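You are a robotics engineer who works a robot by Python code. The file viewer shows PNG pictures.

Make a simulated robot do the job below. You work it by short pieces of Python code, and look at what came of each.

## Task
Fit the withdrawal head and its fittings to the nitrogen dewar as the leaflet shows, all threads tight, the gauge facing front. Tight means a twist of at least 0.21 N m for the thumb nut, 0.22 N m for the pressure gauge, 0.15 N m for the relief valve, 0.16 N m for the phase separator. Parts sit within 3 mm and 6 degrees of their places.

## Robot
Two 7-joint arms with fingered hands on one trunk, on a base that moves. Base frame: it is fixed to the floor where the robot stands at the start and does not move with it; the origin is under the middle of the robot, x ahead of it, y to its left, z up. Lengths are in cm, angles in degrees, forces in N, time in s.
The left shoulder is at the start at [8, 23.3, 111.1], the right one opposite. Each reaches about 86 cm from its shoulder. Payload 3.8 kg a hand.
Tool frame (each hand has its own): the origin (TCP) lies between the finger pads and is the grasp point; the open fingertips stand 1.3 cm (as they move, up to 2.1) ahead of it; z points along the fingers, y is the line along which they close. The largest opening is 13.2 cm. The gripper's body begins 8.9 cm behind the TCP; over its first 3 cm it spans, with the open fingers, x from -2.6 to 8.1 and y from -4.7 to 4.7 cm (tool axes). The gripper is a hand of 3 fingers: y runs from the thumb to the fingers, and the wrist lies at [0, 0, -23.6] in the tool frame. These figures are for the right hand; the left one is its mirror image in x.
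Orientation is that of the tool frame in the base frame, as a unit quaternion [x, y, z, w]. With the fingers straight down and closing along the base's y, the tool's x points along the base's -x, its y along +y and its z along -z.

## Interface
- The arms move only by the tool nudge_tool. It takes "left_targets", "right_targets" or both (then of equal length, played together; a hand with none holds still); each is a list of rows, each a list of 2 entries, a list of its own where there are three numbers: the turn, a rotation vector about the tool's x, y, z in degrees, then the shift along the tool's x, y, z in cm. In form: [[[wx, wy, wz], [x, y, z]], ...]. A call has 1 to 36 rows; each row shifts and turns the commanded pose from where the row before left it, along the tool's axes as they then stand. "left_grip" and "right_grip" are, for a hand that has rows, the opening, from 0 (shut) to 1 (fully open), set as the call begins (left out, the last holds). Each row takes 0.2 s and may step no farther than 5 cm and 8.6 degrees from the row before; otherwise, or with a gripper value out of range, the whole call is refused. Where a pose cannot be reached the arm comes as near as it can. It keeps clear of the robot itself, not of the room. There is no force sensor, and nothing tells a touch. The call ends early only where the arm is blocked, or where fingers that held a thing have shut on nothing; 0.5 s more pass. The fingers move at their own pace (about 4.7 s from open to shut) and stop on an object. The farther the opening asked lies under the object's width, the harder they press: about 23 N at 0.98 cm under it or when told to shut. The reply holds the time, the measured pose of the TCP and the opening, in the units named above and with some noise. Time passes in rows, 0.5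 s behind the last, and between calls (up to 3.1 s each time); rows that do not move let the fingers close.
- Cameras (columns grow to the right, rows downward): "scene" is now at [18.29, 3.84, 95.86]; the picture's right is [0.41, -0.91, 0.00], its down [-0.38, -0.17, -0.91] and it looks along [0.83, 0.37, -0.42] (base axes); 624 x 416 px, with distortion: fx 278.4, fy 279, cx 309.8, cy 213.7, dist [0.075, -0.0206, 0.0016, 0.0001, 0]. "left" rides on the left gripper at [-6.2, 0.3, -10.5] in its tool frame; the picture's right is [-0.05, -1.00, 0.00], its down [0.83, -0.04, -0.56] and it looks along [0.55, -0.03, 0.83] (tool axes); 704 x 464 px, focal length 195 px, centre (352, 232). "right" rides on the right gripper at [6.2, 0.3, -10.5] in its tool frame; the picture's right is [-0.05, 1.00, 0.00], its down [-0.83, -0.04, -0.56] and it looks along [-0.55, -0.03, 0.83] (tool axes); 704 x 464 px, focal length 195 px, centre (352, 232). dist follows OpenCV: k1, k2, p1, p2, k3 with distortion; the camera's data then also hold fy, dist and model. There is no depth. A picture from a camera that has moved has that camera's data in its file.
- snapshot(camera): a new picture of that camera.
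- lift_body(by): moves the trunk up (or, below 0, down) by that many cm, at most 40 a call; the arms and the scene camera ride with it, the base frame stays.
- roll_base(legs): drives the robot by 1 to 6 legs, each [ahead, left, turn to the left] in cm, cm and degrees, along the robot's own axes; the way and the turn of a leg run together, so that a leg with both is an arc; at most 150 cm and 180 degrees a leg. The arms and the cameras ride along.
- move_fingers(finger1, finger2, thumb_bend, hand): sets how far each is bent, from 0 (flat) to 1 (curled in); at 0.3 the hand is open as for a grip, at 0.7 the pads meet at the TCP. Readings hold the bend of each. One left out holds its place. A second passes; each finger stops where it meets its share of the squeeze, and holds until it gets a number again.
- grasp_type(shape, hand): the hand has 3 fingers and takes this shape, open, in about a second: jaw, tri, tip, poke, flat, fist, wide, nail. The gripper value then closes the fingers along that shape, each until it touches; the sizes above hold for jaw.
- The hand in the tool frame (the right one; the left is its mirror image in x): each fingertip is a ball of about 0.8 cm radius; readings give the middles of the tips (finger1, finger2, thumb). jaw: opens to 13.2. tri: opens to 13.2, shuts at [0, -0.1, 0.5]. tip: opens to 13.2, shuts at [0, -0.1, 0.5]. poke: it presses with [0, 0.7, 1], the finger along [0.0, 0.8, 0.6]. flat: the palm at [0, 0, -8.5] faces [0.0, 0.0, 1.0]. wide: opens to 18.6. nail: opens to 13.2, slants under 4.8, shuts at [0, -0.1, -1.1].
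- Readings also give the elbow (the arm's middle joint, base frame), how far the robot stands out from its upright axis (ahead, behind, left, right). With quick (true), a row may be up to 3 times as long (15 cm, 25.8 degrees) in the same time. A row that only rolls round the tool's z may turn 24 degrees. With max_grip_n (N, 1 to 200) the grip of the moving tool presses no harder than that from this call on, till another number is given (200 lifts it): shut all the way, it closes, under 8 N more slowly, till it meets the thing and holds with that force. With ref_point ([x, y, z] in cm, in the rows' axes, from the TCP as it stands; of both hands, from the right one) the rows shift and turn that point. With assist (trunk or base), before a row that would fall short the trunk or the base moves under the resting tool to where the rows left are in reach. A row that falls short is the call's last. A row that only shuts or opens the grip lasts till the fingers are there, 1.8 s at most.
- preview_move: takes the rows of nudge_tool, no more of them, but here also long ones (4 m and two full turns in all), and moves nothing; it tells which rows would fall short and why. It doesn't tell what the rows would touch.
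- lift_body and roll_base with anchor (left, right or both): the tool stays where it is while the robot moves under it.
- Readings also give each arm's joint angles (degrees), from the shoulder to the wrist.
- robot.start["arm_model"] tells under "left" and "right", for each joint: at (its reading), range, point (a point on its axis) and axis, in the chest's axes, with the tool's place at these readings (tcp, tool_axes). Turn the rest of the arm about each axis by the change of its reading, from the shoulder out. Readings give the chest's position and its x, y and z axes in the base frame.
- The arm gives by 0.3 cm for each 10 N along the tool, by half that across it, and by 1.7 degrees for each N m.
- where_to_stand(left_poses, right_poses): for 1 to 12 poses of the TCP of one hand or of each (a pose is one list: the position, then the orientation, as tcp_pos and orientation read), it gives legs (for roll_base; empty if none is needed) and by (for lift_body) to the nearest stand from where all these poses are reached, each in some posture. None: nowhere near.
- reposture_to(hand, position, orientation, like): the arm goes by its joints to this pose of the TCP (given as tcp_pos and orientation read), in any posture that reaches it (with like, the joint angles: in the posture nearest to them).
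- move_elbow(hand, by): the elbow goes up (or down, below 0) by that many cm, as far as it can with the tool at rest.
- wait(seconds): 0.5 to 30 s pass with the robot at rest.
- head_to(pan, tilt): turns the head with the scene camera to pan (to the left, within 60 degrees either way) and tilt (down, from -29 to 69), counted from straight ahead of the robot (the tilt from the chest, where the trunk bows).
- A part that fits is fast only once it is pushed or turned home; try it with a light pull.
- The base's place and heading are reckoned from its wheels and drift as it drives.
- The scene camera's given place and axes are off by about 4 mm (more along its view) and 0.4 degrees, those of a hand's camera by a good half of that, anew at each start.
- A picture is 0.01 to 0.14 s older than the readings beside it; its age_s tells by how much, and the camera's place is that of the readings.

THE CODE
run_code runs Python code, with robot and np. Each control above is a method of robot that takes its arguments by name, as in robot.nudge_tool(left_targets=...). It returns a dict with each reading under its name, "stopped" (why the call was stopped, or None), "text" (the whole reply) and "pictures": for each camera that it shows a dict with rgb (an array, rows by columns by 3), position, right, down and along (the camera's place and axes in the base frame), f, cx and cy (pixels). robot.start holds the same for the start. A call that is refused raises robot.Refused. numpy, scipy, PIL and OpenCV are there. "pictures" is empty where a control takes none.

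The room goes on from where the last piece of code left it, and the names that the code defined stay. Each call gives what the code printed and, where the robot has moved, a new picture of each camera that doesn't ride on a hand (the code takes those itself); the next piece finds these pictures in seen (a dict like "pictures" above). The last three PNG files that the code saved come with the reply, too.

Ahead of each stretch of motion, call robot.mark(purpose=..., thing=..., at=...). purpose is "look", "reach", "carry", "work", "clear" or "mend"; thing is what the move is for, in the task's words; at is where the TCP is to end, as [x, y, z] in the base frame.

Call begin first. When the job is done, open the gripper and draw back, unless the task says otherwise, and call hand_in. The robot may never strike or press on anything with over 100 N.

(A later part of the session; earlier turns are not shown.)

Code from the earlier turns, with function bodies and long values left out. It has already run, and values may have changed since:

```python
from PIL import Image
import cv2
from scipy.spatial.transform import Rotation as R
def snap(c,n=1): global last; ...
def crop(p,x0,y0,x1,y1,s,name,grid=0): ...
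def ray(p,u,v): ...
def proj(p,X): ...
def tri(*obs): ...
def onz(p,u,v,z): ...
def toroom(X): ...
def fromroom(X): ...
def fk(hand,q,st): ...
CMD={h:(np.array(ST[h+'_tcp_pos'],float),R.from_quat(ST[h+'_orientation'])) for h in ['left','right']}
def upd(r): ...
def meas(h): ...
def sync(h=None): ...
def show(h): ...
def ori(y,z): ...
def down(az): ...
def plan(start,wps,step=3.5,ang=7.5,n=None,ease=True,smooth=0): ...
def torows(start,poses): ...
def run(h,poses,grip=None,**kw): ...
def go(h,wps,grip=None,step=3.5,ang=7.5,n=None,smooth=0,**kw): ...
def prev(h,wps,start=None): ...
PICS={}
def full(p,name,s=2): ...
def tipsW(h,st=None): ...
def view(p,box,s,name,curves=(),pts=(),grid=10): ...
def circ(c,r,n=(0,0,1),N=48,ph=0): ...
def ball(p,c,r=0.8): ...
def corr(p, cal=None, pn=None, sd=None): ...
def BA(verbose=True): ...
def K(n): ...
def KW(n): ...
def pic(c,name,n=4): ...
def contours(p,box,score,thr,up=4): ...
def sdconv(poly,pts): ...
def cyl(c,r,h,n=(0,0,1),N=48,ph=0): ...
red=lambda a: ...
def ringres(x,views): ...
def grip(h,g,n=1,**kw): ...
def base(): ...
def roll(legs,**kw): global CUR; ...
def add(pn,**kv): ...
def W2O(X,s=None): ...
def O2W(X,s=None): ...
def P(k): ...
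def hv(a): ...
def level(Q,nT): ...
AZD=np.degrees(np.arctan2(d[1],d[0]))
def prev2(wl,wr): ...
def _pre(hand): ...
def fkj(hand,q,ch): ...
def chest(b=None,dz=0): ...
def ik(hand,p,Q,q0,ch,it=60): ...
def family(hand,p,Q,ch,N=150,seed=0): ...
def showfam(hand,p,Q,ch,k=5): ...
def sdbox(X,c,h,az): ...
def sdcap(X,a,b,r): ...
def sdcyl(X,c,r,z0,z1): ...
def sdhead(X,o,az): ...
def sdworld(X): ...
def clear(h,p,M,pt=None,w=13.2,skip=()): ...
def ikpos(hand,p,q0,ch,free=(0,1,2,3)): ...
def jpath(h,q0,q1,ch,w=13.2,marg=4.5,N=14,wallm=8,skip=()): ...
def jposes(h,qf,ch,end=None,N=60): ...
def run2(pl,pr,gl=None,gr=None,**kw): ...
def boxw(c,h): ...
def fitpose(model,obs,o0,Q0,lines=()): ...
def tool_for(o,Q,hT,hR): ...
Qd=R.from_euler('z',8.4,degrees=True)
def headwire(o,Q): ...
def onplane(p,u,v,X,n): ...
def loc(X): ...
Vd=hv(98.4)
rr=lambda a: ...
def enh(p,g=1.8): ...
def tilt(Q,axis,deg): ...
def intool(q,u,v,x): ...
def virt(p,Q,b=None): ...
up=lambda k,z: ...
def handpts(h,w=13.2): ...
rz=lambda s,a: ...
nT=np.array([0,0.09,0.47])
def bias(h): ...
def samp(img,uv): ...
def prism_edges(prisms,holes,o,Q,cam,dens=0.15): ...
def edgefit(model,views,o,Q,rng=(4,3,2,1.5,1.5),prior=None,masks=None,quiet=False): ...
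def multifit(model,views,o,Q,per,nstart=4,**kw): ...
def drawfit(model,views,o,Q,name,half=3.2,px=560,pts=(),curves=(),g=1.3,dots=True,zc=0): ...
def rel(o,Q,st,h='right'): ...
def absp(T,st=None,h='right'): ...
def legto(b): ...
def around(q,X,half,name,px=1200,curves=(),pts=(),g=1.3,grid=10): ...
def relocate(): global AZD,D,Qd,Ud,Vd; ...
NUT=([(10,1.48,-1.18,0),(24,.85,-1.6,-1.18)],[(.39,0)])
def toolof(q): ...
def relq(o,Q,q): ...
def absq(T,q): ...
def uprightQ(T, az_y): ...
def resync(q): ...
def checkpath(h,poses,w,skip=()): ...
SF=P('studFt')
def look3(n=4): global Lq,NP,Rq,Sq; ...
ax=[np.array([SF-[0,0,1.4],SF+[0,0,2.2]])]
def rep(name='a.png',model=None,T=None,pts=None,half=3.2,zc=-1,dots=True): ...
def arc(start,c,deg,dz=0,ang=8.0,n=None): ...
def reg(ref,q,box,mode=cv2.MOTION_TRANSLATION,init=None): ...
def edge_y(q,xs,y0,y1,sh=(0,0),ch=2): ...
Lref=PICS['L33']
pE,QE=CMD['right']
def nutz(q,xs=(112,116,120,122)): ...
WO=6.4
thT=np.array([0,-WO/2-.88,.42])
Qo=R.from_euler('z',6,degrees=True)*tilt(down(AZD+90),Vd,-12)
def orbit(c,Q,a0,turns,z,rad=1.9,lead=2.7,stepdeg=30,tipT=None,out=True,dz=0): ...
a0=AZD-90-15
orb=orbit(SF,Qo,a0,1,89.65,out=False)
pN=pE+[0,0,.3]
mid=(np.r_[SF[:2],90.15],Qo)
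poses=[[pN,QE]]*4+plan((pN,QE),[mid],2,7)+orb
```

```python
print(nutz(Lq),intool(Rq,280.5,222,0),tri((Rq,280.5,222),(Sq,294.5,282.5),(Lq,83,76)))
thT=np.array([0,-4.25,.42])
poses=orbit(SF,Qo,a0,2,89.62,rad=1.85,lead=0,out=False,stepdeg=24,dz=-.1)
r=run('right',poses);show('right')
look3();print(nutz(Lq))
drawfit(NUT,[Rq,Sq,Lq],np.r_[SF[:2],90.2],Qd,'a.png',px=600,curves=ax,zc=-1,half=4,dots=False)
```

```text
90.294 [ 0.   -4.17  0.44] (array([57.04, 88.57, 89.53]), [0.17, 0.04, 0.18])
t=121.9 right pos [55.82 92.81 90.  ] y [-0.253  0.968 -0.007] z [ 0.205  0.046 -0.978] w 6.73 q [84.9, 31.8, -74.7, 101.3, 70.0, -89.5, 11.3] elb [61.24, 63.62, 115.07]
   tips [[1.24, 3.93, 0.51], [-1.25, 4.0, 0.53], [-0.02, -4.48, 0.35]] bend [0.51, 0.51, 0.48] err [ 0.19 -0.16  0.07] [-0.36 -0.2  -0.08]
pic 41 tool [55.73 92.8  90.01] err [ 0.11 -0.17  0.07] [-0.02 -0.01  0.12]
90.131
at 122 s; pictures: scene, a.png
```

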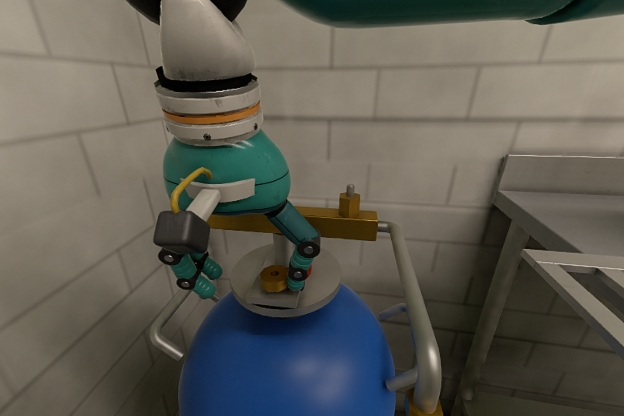

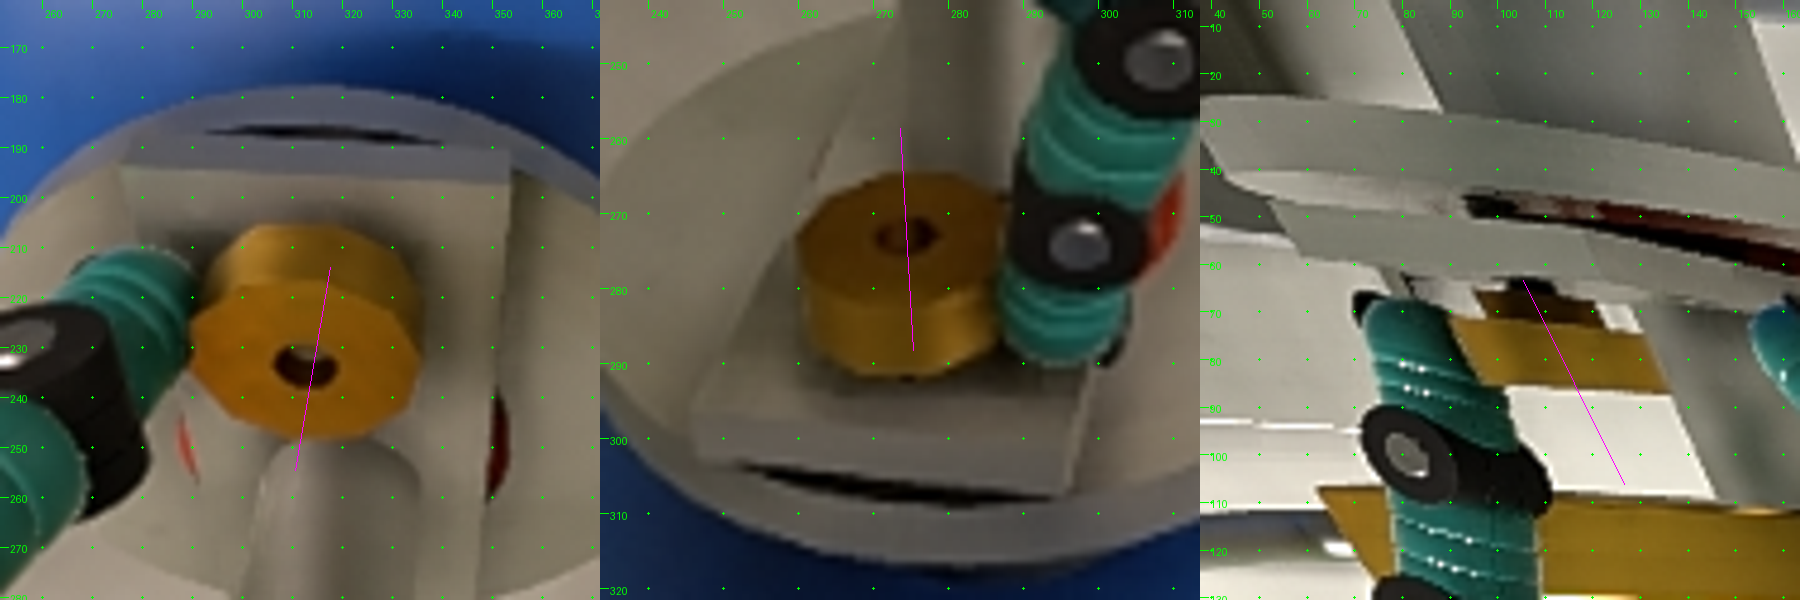

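```python
thT=np.array([0,-4.15,.42])
poses=orbit(SF,Qo,a0,2,89.5,rad=1.72,lead=0,out=False,stepdeg=30,dz=-.1)
r=run('right',poses);show('right')
look3();print(nutz(Lq))
drawfit(NUT,[Rq,Sq,Lq],np.r_[SF[:2],90.0],Qd,'a.png',px=600,curves=ax,zc=-1,half=3.5,dots=False)
```

```text
t=127.2 right pos [55.97 92.99 89.83] y [-0.253  0.967 -0.005] z [ 0.204  0.048 -0.978] w 6.72 q [84.9, 31.8, -74.7, 101.4, 69.8, -89.5, 11.4] elb [61.35, 63.85, 115.07]
   tips [[1.24, 3.93, 0.51], [-1.25, 4.0, 0.53], [-0.02, -4.48, 0.35]] bend [0.51, 0.51, 0.48] err [ 0.31 -0.01  0.02] [-0.25 -0.19 -0.07]
pic 42 tool [55.81 92.93 89.8 ] err [ 0.14 -0.07 -0.01] [-0.01 -0.14  0.13]
89.955
at 127 s; pictures: scene, a.png
```

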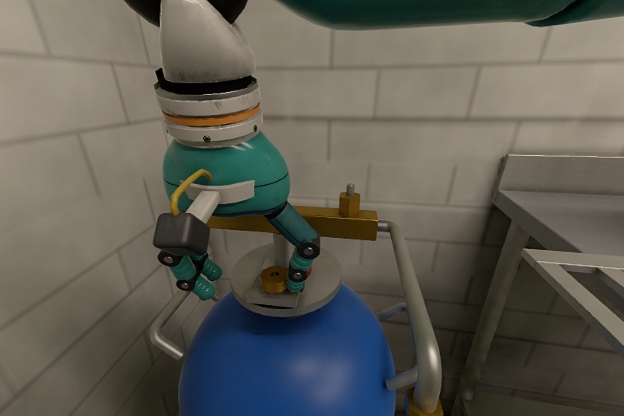

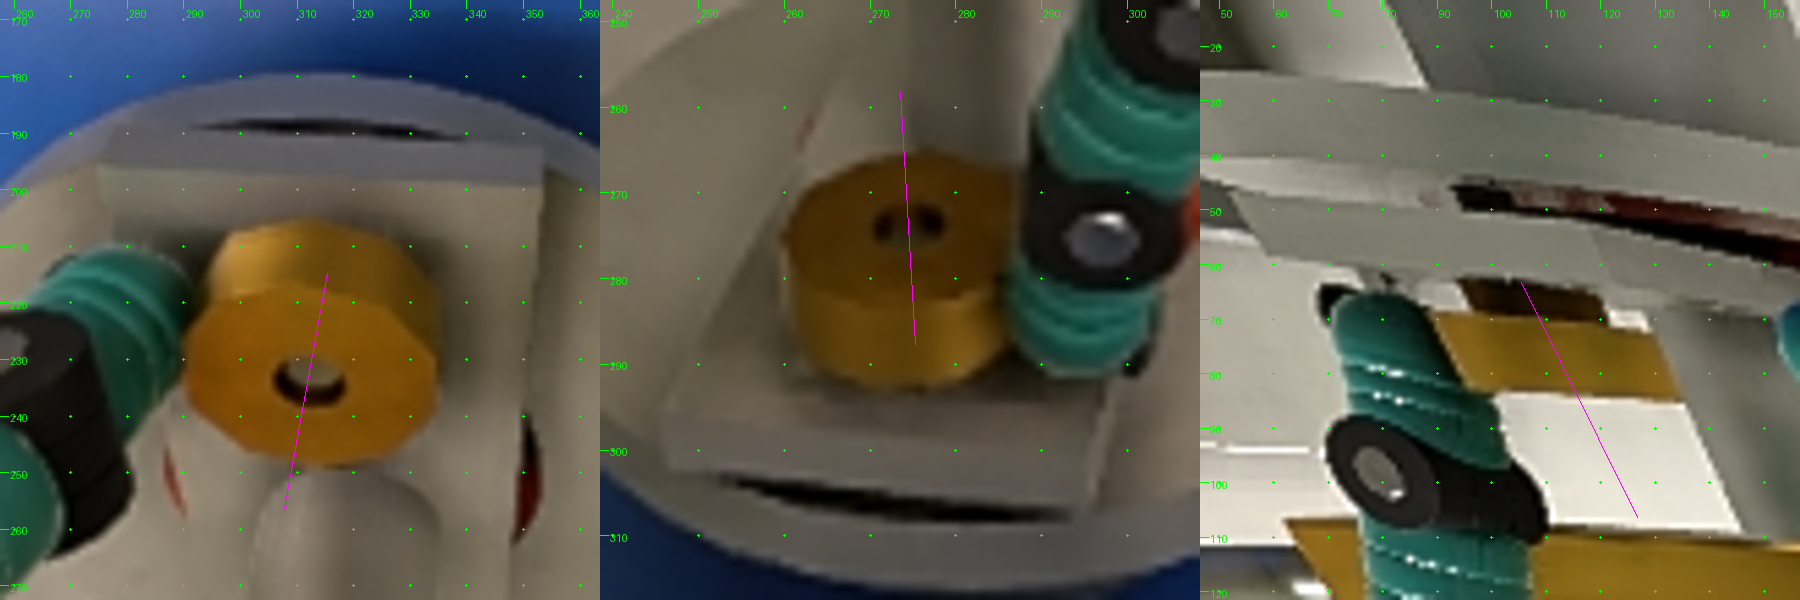

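```python
def pinchpose(c,z,ph,sg=-1,lean=15):
    Q=R.from_euler('z',ph,degrees=True)*tilt(down(AZD+90),Vd,sg*lean);return np.r_[c[:2],z]-Q.apply(nT),Q
orb=orbit(SF,Qo,a0,1,89.42,rad=1.75,lead=0,out=True,stepdeg=30)
st_=pinchpose(SF-[.08,0,0],89.55,42)
r=run('right',orb)
poses=plan(CMD['right'],[pinchpose(SF-[.08,0,0],89.55,15),st_],1.0,5);checkpath('right',poses,4.5,('studs','plate','flange'))
r=run('right',poses,grip=3.8/13.2)
r=grip('right',0,max_grip_n=16)
look3();Ra=Rq;print(nutz(Lq,(120,121.5)))
r=run('right',arc(CMD['right'],SF-[.08,0,0],-76,ang=6));show('right')
look3();Rb=Rq;print(nutz(Lq))
def two(qs,box,name,s=7,g=1.3):
    ims=[view(enh(q,g),box,s,name) for q in qs];im=Image.new('RGB',(sum(i.width for i in ims),ims[0].height));x=0
    for i in ims:im.paste(i,(x,0));x+=i.width
    im.save(name)
two([Ra,Rb],(300,175,405,265),'a.png')
```

```text
min clearance (np.float64(0.2), 'bar') [np.float64(4.3), np.float64(3.7), np.float64(3.0), np.float64(2.4), np.float64(2.1), np.float64(1.6), np.float64(1.2), np.float64(0.8), np.float64(0.4), np.float64(0.2)]
t=134.1 right pos [57.07 90.69 89.98] y [-0.77   0.638 -0.005] z [ 0.169  0.196 -0.966] w 2.1 q [83.6, 42.7, -76.7, 111.2, 68.4, -78.2, -23.1] elb [62.64, 57.92, 116.32]
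   tips [[1.2, 1.72, 0.49], [-1.27, 1.93, 0.52], [0.04, -1.81, 0.43]] bend [0.64, 0.64, 0.64] err [ 0.17  0.12 -0.02] [-0.22 -0.22 -0.37]
pic 43 tool [57.1  90.55 89.97] err [ 0.19 -0.02 -0.03] [-0.06 -0.35 -0.46]
89.873
t=138.1 right pos [56.89 90.76 89.87] y [ 0.428  0.904 -0.003] z [ 0.233 -0.113 -0.966] w 2.17 q [84.1, 29.0, -73.1, 97.1, 70.8, -99.7, 48.4] elb [60.73, 65.05, 114.41]
   tips [[1.2, 1.72, 0.49], [-1.27, 1.93, 0.52], [0.04, -1.81, 0.43]] bend [0.65, 0.64, 0.64] err [ 0.13  0.07 -0.13] [-0.15  0.07 -0.03]
pic 44 tool [56.82 90.78 89.93] err [ 0.05  0.09 -0.07] [-0.05  0.21  0.03]
89.879
at 138 s; pictures: scene, a.png
```

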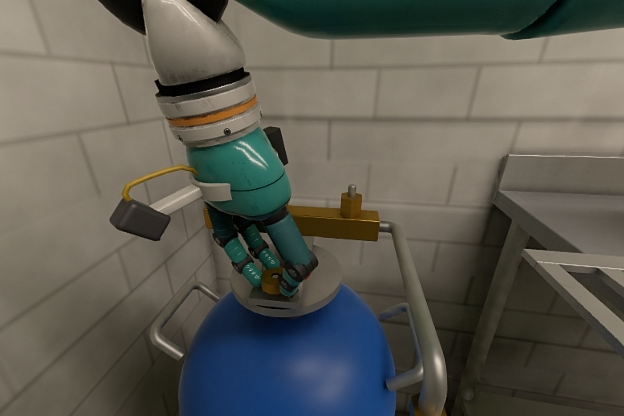

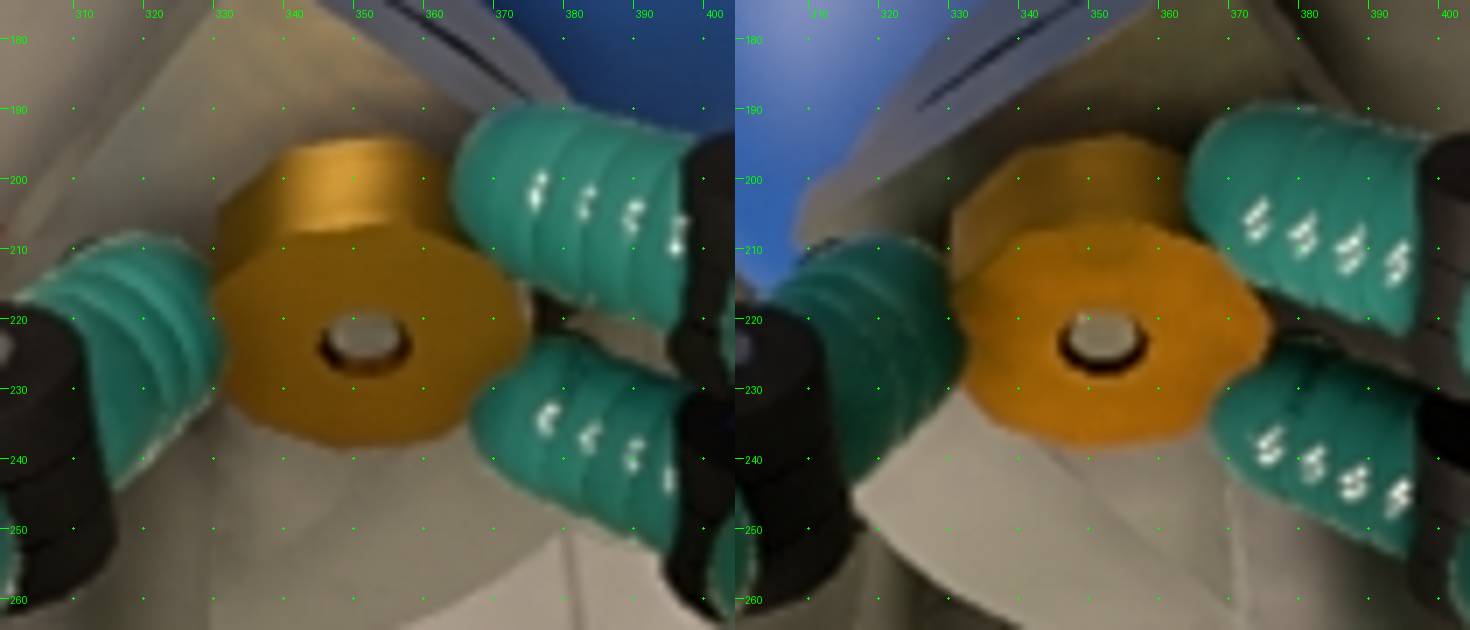

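```python
NUT1=([(10,1.48,-1.18,0)],[])
def nutyaw(q,c,z=89.9):
    o=np.r_[c[:2],z]
    best=max((edgefit(NUT1,[q],o,R.from_euler('z',a,degrees=True),quiet=True,prior=np.array([.1,.1,.05,.3,.3,50])) for a in(0,9,18,27)),key=lambda t:t[2])
    o,Q,sc=edgefit(NUT1,[q],best[0],R.from_euler('z',best[1].as_euler('ZYX')[0]),rng=(1.5,1.2,1.2,1.2),prior=np.array([.1,.1,.05,.3,.3,50]));print('yaw mod 36:',round(Q.as_euler('ZYX',degrees=True)[0]%36,1));return o,Q
for q in(K('R42'),Ra,Rb): o,Q=nutyaw(q,SF)
for i in(36,37,38,39,43,44):print(i,nutz(PICS[f'L{i}'],(120.5,121.5)))
two([K('L42'),K('L43'),K('L44')],(80,40,145,95),'a.png',9)
two([K('S33'),K('S43'),K('S44')],(240,230,345,320),'b.png',5.5)
for i in(40,42,43,44):print(i,'bg',reg(PICS['S33'],PICS[f'S{i}'],(480,140,600,300)),'pipe',reg(PICS['S33'],PICS[f'S{i}'],(405,340,450,405)),'valve',reg(PICS['S33'],PICS[f'S{i}'],(335,180,400,245)))
```

```text
fit [57.2  90.74 89.98] axis tilt deg [-0.9  0. ] yaw 8.4 inl 72 / 83 shift [] sd [0.03 0.01 0.03 0.27 0.44 1.28]
yaw mod 36: 8.4
fit [57.19 90.78 89.94] axis tilt deg [-0.8 -0.1] yaw -0.3 inl 50 / 56 shift [] sd [0.03 0.03 0.04 0.31 0.68 1.81]
yaw mod 36: 35.7
fit [57.1  90.77 89.86] axis tilt deg [0.  1.2] yaw 1.0 inl 48 / 56 shift [] sd [0.03 0.02 0.03 0.76 0.27 1.47]
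yaw mod 36: 1.0
36 90.417
37 90.392
38 90.388
39 90.41
43 89.872
44 89.877
40 bg [-0.405  0.229] pipe [-0.92   0.374] valve [-0.259  0.366]
42 bg [-0.232 -0.312] pipe [-1.01  -0.612] valve [-0.289 -0.326]
43 bg [ 0.016 -0.301] pipe [1.496 1.03 ] valve [ 0.614 -0.035]
44 bg [ 0.052 -0.068] pipe [4.072 5.569] valve [1.263 0.456]
at 138 s; pictures: a.png, b.png
```

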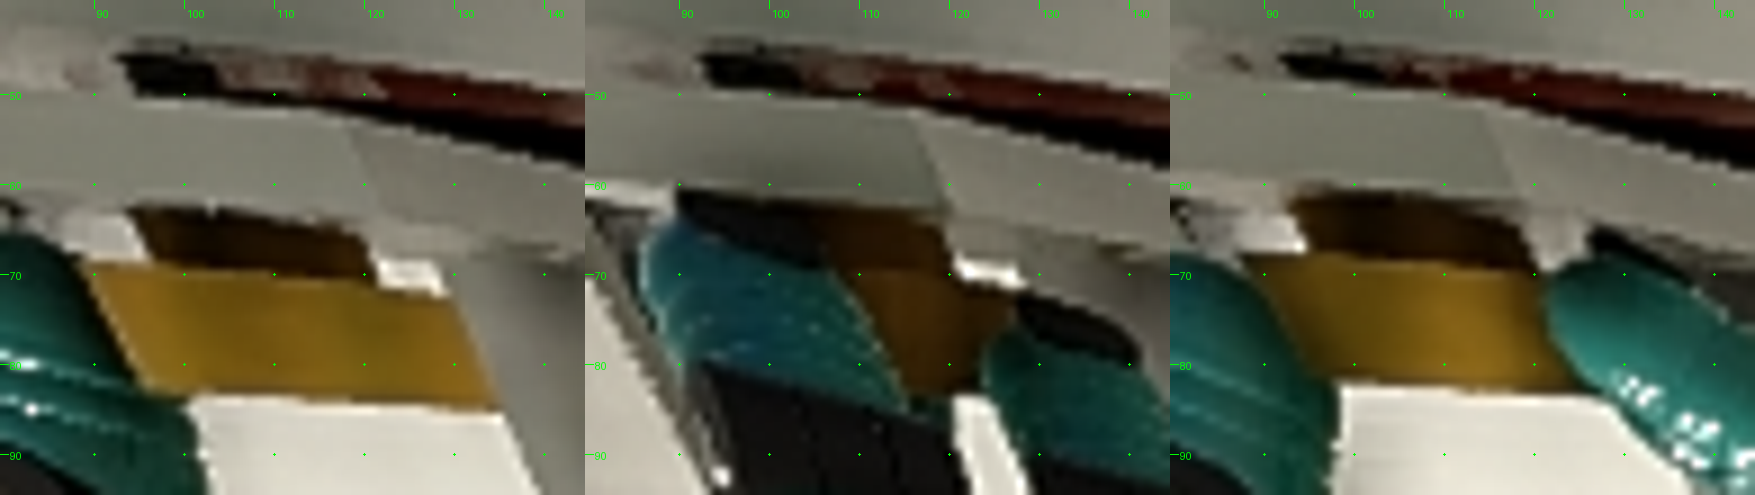

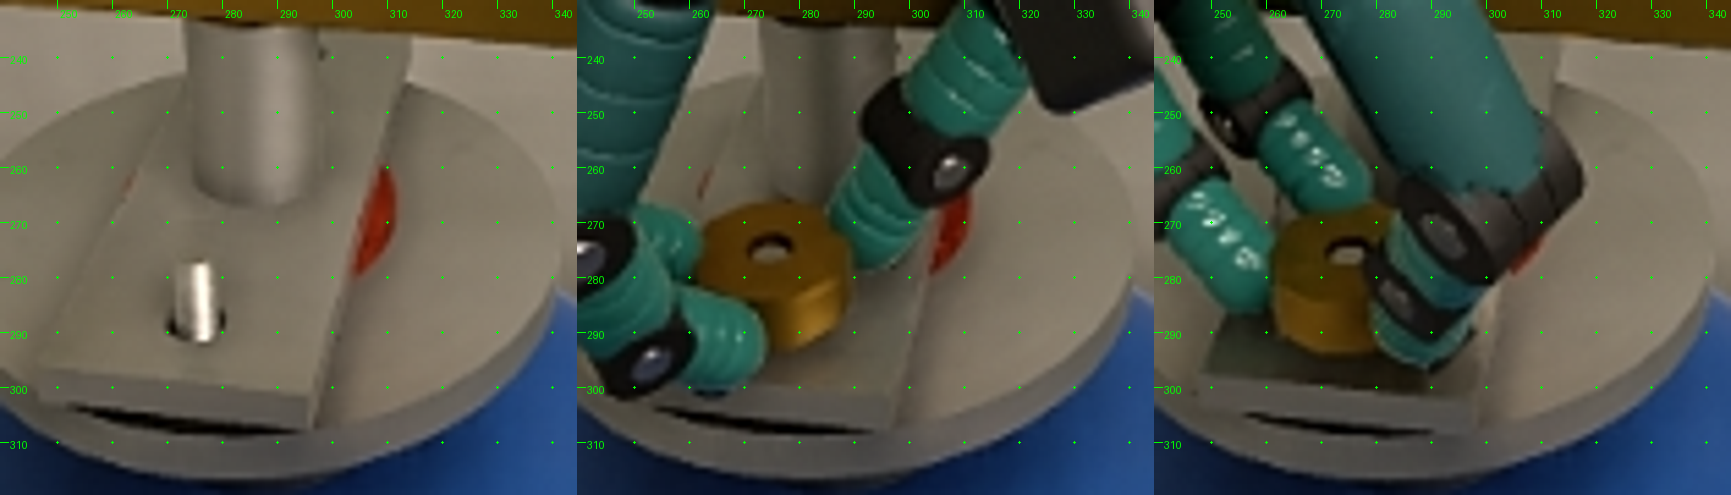

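```python
def camrot(a,b,boxes=((10,10,200,150),(500,10,690,150))):
    # small rotation of the hand camera between two pictures, from far background
    A=[];B=[]
    for x0,y0,x1,y1 in boxes:
        for bx in((x0,y0,(x0+x1)//2,y1),((x0+x1)//2,y0,x1,y1)):
            try: sh=reg(a,b,bx)
            except Exception: continue
            m=np.array([(bx[0]+bx[2])/2,(bx[1]+bx[3])/2]);A.append(ray(a,*m)[1]);B.append(ray(a,*(m+sh))[1])
    return R.align_vectors(A,B)[0].as_rotvec(degrees=True).round(2)
r=grip('right',3.4/13.2);look3();print('spring-back',camrot(Rb,Rq));Rc=Rq
CF=SF-[.08,0,0]
r=go('right',[pinchpose(CF,89.68,-4)],ang=8)
r=grip('right',0,max_grip_n=200);look3();Ra=Rq;La=Lq
r=run('right',arc(CMD['right'],CF,-26,ang=5));show('right')
look3();Rb=Rq;print(nutz(La,(114,116,118)),nutz(Lq,(114,116,118)))
for q in(Rc,Ra,Rb): o,Q=nutyaw(q,SF)
two([Ra,Rb],(300,175,405,265),'a.png')
two([K('L45'),La,Lq],(80,40,145,95),'b.png',9)
for i in(45,46,47):print(i,'pipe',reg(PICS['S33'],PICS[f'S{i}'],(405,340,450,405)))
```

```text
t=140.2 right pos [56.86 90.77 90.08] y [ 0.427  0.904 -0.001] z [ 0.235 -0.112 -0.966] w 3.26 q [84.2, 29.0, -73.1, 97.1, 70.7, -99.8, 48.4] elb [60.73, 65.05, 114.41]
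   tips [[1.15, 2.48, 0.51], [-1.17, 2.58, 0.6], [0.01, -2.61, 0.53]] bend [0.6, 0.59, 0.6] err [0.1  0.08 0.08] [-0.07 -0.07 -0.02]
pic 45 tool [56.87 90.87 90.08] err [0.1  0.18 0.08] [ 0.07  0.   -0.01]
spring-back [ 0.1  -0.17  0.02]
t=141.7 right pos [56.9  90.64 90.17] y [-0.079  0.997  0.002] z [ 0.261  0.022 -0.965] w 3.31 q [84.3, 34.2, -75.0, 105.4, 67.5, -92.7, 22.9] elb [61.72, 62.57, 115.35]
   tips [[1.15, 2.48, 0.51], [-1.11, 2.52, 0.54], [0.01, -2.61, 0.53]] bend [0.6, 0.6, 0.6] err [0.1  0.02 0.04] [ 0.11 -0.18 -0.19]
t=143.1 right pos [56.96 90.66 90.39] y [-0.075  0.997  0.002] z [ 0.265  0.022 -0.964] w 2.12 q [84.3, 34.3, -74.9, 105.6, 67.5, -92.8, 23.2] elb [61.72, 62.57, 115.35]
   tips [[1.18, 1.84, 0.5], [-1.26, 1.61, 0.32], [0.0, -1.64, 0.31]] bend [0.64, 0.66, 0.64] err [0.16 0.04 0.26] [ 0.15 -0.41 -0.42]
pic 46 tool [56.79 90.55 90.34] err [-0.01 -0.07  0.21] [ 0.17 -0.29 -0.43]
t=144.8 right pos [56.75 90.67 90.34] y [ 0.365  0.931 -0.001] z [ 0.242 -0.096 -0.965] w 2.07 q [83.7, 29.5, -72.4, 98.7, 69.8, -99.9, 45.1] elb [60.92, 64.4, 114.07]
   tips [[1.18, 1.65, 0.46], [-1.26, 1.61, 0.32], [0.0, -1.64, 0.31]] bend [0.64, 0.66, 0.64] err [-0.02 -0.01  0.21] [-0.1  -0.07 -0.12]
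pic 47 tool [56.88 90.77 90.39] err [0.12 0.09 0.25] [ 0.09 -0.12  0.04]
89.984 89.865
fit [57.1  90.87 89.95] axis tilt deg [0.1 0.9] yaw 34.8 inl 83 / 91 shift [] sd [0.02 0.01 0.03 0.49 0.3  1.1 ]
yaw mod 36: 34.8
fit [57.06 90.75 89.9 ] axis tilt deg [-0.7 -0.1] yaw 0.2 inl 44 / 52 shift [] sd [0.03 0.01 0.03 0.41 0.55 1.99]
yaw mod 36: 0.2
fit [57.2  90.82 89.94] axis tilt deg [-0.1  0.2] yaw 13.1 inl 48 / 55 shift [] sd [0.03 0.02 0.04 0.55 0.32 2.1 ]
yaw mod 36: 13.1
45 pipe [1.396 5.936]
46 pipe [0.841 7.134]
47 pipe [2.365 9.376]
at 145 s; pictures: scene, a.png, b.png
```

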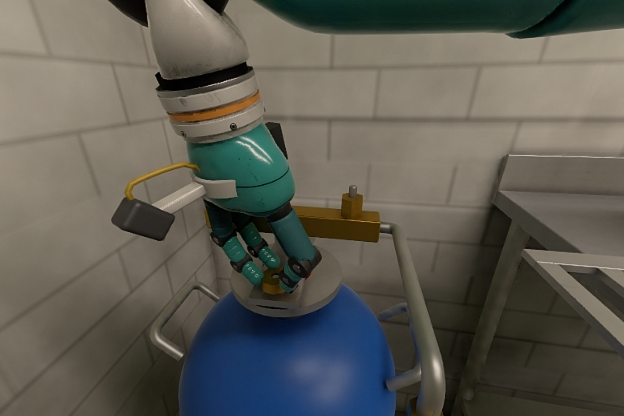

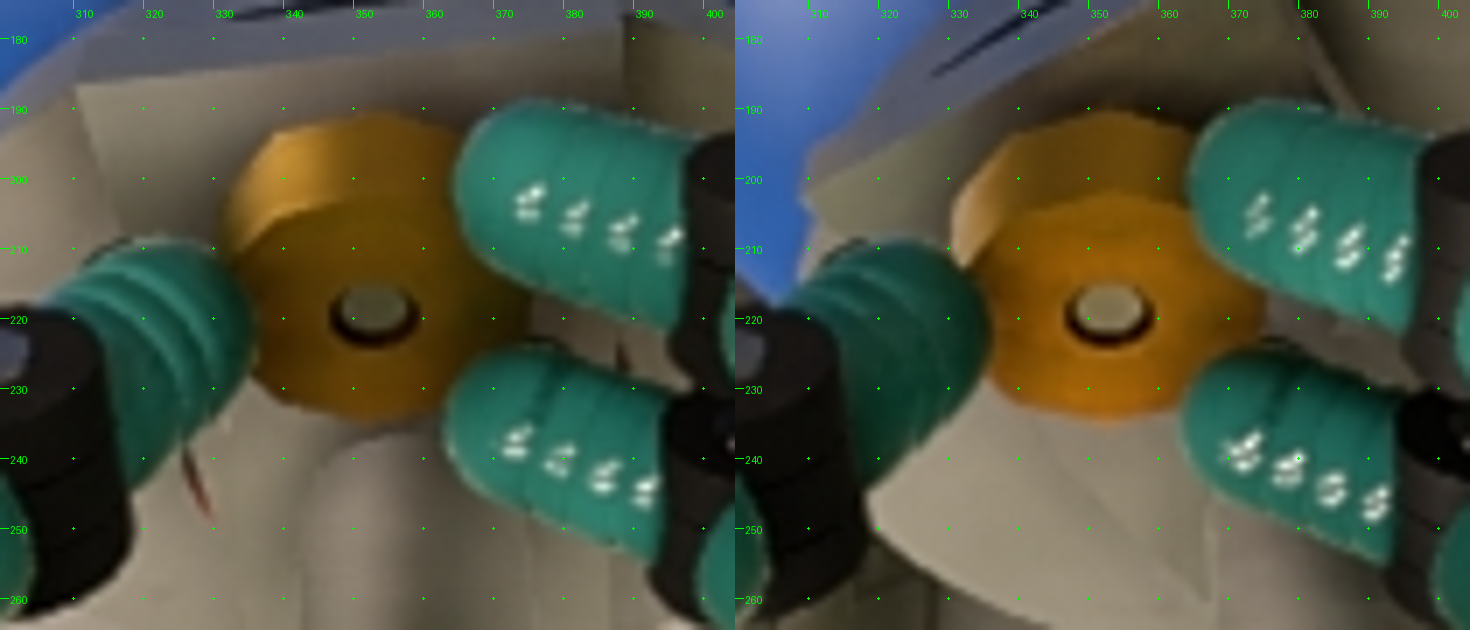

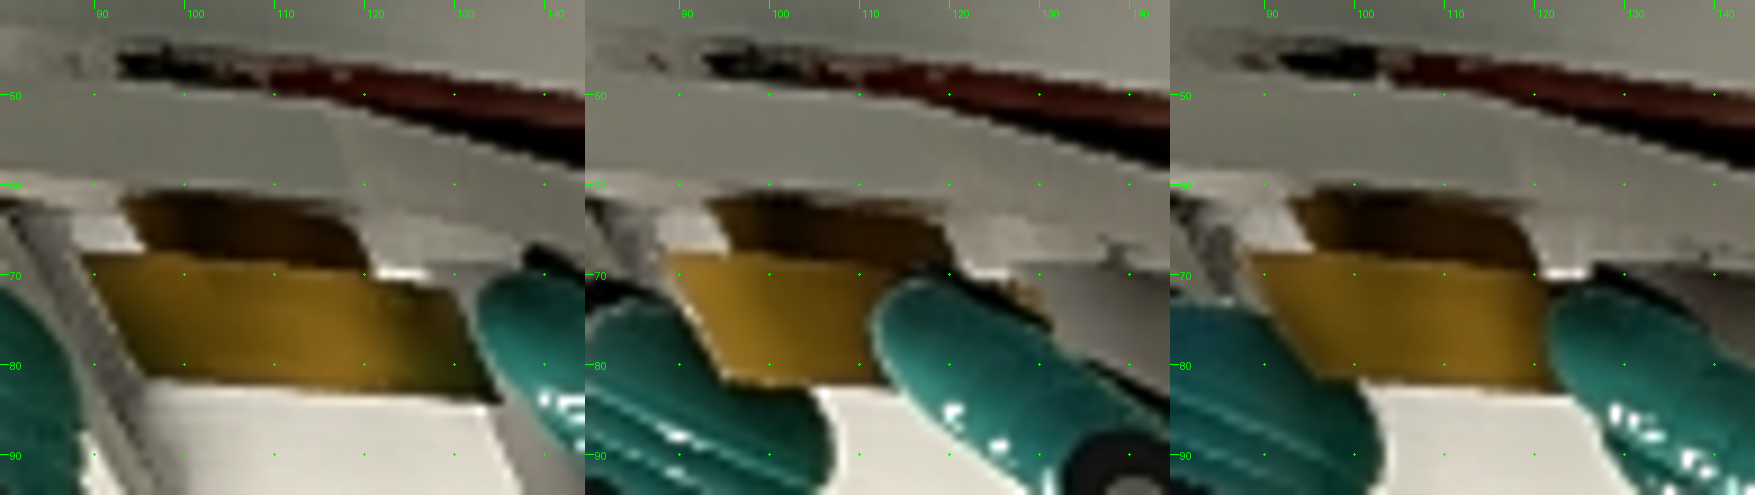

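```python
import inspect
look3()
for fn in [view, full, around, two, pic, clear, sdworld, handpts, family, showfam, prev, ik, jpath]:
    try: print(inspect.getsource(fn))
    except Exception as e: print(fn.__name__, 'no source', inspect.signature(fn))
```

```text
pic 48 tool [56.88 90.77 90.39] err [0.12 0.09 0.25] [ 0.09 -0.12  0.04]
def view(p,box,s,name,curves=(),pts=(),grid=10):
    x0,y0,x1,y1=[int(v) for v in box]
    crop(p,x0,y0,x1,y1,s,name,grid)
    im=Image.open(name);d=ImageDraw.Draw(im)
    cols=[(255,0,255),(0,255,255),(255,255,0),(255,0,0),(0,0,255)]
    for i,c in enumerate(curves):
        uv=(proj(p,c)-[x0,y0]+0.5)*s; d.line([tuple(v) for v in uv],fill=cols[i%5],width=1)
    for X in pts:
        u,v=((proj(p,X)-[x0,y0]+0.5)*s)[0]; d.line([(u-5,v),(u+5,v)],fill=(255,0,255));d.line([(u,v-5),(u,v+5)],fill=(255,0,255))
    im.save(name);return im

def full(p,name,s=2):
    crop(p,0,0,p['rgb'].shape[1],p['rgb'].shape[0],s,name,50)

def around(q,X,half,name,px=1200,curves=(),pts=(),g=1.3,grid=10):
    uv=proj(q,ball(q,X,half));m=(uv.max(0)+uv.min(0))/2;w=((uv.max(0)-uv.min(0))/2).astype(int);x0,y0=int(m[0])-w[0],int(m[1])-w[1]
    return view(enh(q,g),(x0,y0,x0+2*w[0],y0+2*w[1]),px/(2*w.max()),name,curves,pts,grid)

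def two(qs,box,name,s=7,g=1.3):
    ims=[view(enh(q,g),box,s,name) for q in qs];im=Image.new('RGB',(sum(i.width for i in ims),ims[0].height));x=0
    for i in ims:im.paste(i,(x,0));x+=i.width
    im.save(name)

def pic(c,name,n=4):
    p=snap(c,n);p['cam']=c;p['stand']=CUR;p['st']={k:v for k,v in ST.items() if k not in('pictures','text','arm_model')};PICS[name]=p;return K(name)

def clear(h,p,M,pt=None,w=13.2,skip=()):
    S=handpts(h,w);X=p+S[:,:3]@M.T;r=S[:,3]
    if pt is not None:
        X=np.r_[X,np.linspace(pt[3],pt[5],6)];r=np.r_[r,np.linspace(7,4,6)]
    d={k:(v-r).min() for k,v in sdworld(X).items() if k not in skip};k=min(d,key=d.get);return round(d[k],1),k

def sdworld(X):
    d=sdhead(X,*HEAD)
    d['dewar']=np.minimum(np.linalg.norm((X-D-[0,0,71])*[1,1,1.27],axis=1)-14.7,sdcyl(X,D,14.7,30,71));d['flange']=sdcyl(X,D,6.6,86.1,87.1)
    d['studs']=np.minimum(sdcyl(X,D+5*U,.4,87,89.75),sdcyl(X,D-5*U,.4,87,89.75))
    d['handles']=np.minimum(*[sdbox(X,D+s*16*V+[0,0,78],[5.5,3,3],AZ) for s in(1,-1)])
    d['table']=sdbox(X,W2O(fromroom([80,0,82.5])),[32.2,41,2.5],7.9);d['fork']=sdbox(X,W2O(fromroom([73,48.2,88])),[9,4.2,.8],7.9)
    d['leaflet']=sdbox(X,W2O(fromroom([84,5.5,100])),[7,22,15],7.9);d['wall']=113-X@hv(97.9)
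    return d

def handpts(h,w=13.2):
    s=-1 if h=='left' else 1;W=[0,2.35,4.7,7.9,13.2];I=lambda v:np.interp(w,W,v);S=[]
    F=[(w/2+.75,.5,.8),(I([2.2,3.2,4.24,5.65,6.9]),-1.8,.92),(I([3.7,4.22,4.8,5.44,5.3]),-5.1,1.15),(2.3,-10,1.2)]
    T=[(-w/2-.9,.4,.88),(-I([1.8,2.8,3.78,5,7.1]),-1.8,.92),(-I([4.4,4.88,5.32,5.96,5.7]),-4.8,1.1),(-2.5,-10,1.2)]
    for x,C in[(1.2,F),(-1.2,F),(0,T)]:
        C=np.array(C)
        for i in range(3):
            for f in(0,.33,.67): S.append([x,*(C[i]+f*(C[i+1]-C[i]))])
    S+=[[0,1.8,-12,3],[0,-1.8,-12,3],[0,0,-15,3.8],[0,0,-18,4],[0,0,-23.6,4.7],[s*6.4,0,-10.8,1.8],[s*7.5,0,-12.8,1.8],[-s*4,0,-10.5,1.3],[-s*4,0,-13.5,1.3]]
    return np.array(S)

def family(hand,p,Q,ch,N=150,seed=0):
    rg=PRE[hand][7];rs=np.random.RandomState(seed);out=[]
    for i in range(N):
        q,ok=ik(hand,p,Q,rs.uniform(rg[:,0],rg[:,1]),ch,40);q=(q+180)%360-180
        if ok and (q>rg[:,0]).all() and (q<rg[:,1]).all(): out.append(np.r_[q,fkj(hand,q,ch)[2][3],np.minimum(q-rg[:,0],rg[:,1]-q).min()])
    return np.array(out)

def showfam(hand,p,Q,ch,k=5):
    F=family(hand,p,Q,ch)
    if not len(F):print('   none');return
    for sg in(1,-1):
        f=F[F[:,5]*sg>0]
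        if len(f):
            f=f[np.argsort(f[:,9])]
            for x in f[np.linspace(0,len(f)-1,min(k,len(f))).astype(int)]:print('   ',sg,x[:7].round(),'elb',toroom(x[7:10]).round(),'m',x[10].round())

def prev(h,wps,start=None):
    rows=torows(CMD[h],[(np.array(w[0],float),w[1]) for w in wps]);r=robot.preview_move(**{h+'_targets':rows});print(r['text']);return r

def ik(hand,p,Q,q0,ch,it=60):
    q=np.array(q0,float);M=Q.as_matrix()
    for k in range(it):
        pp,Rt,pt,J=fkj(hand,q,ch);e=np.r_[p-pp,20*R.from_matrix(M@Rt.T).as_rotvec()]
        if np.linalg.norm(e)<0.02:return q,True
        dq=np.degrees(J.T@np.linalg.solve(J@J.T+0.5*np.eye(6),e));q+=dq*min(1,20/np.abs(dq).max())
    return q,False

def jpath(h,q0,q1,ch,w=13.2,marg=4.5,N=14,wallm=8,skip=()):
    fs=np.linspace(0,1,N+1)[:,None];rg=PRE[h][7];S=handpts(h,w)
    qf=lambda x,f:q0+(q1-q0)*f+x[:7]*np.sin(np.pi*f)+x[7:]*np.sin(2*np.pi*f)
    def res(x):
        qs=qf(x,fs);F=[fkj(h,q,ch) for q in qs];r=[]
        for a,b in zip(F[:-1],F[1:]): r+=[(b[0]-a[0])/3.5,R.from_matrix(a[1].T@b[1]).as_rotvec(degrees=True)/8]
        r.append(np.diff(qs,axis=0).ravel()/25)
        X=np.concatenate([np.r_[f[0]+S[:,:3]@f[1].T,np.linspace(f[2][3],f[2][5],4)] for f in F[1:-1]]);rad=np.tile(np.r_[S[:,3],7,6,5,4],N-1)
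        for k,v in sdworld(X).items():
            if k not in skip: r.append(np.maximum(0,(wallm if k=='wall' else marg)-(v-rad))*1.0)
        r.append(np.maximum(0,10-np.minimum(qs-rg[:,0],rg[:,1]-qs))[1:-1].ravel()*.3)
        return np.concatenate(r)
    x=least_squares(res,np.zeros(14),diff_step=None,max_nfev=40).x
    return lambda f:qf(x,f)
at 145 s; pictures: none, as the robot has not moved
```

```python
full(Sq,'a.png');full(Rq,'b.png');full(Lq,'c.png')
```

```text
at 145 s; pictures: a.png, b.png, c.png
```

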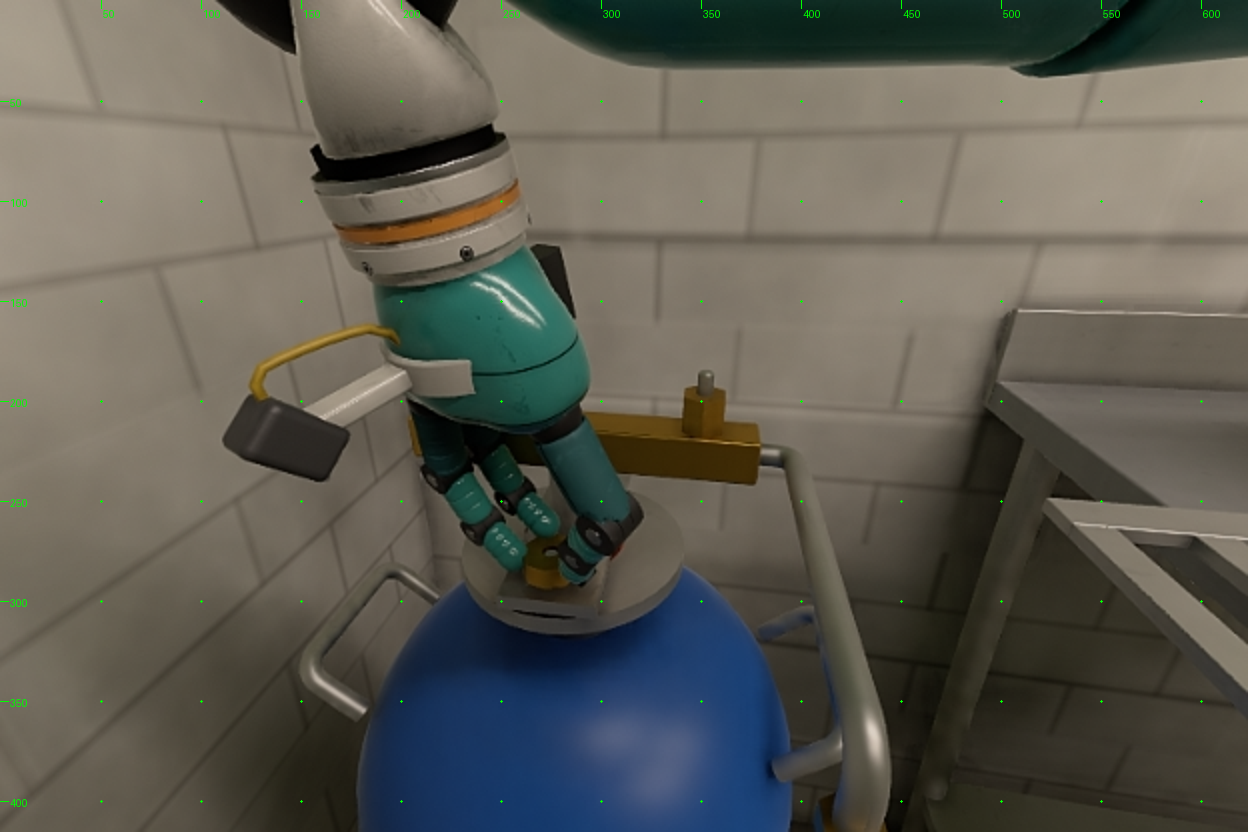

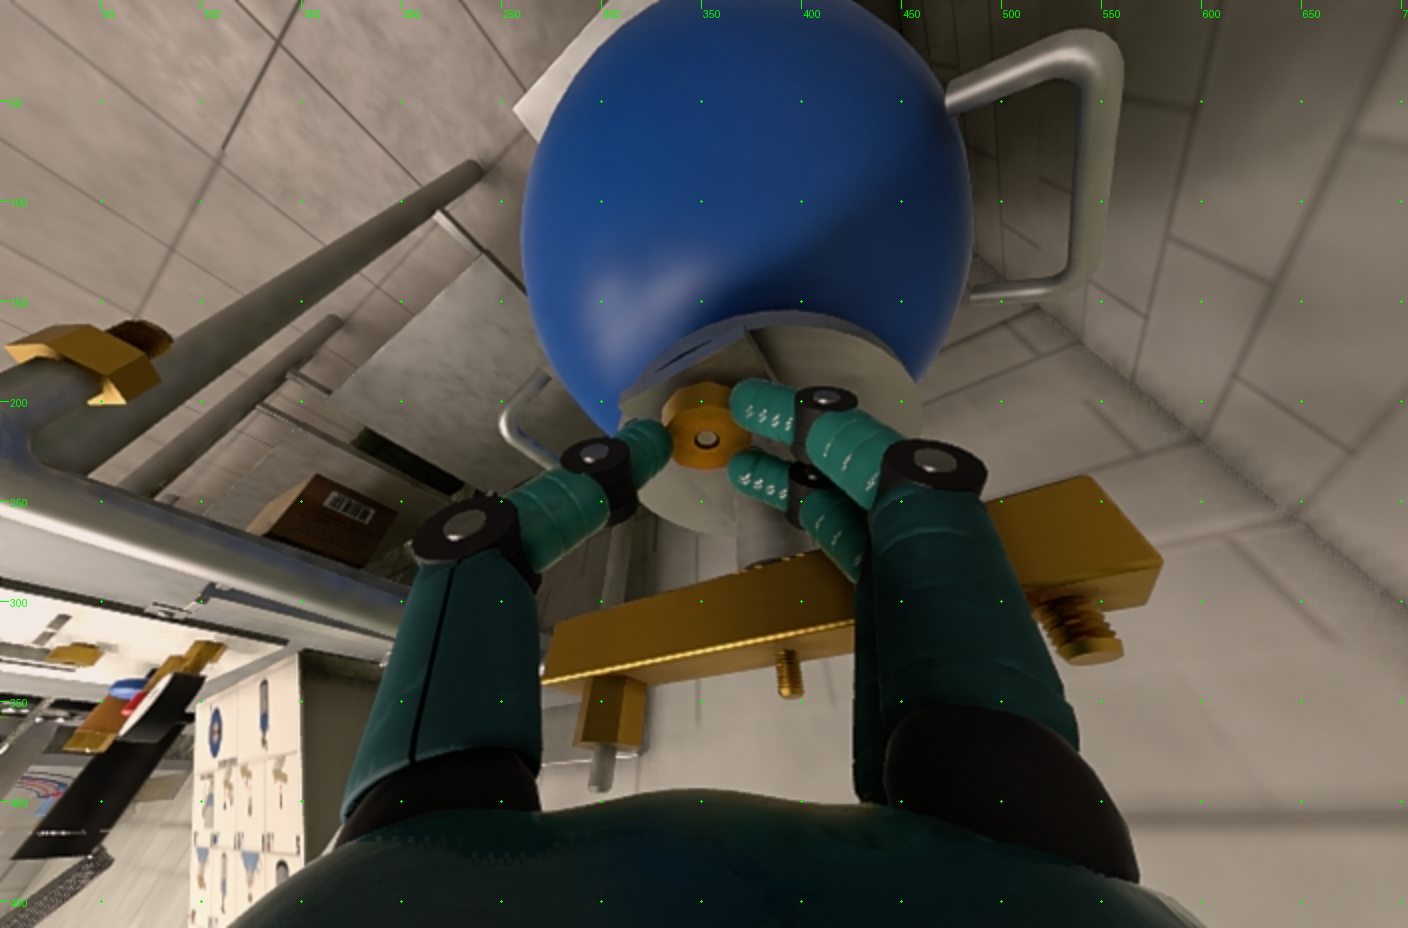

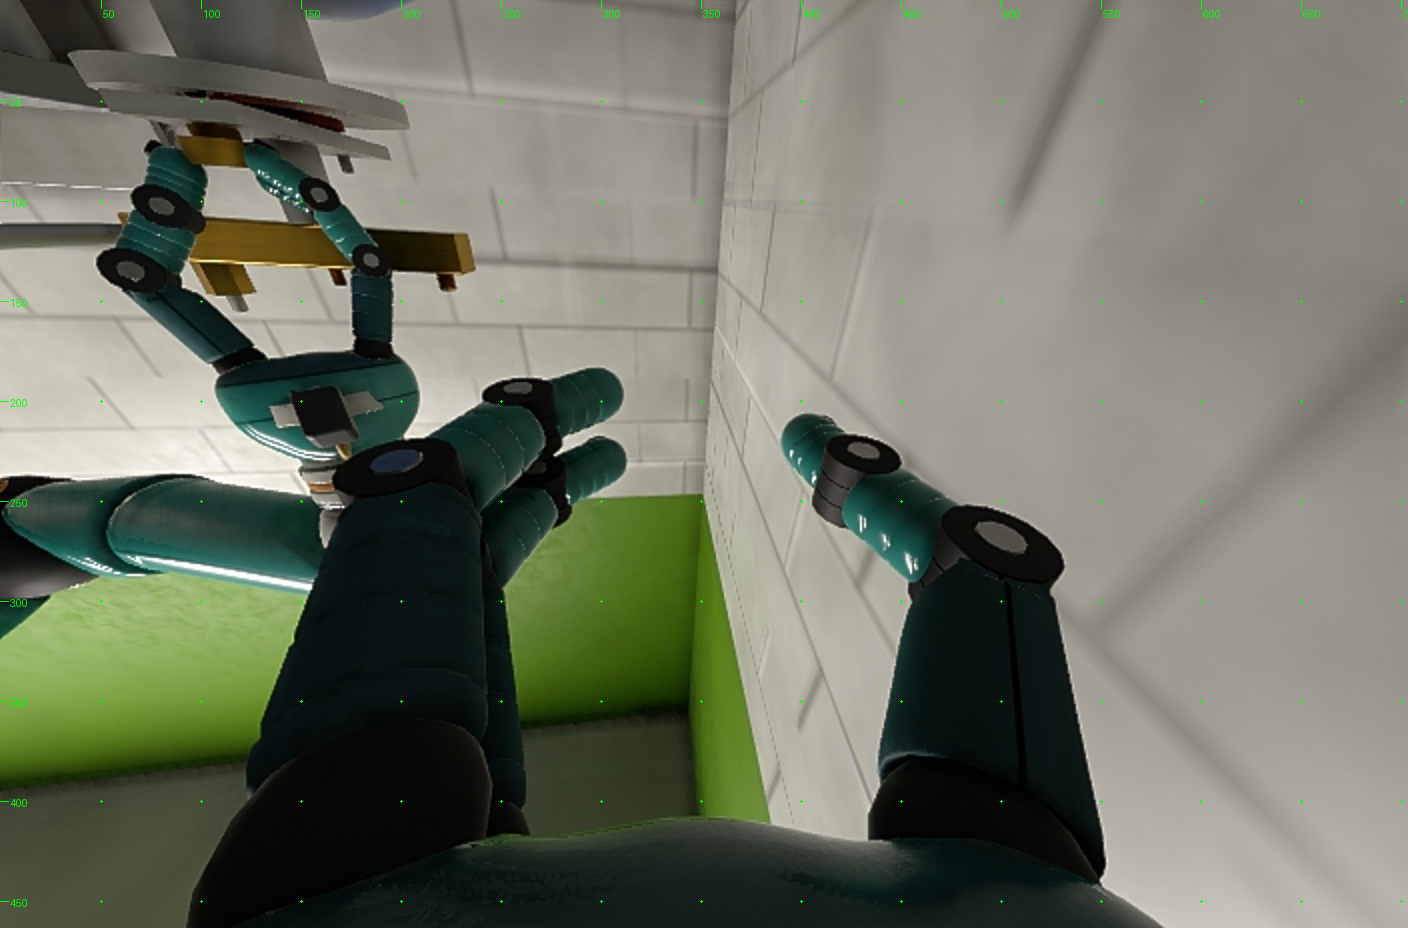

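```python
two([K('L33'),Lq],(25,10,225,110),'a.png',s=4.5)
view(enh(Lq,1.3),(25,10,225,110),7,'b.png')
print(sorted(PICS.keys())[-20:], CF, SF)
```

```text
['S35', 'S36', 'S37', 'S38', 'S39', 'S4', 'S40', 'S41', 'S42', 'S43', 'S44', 'S45', 'S46', 'S47', 'S48', 'S5', 'S6', 'S7', 'S8', 'S9'] [56.912 90.722 89.704] [56.992 90.722 89.704]
at 145 s; pictures: a.png, b.png
```

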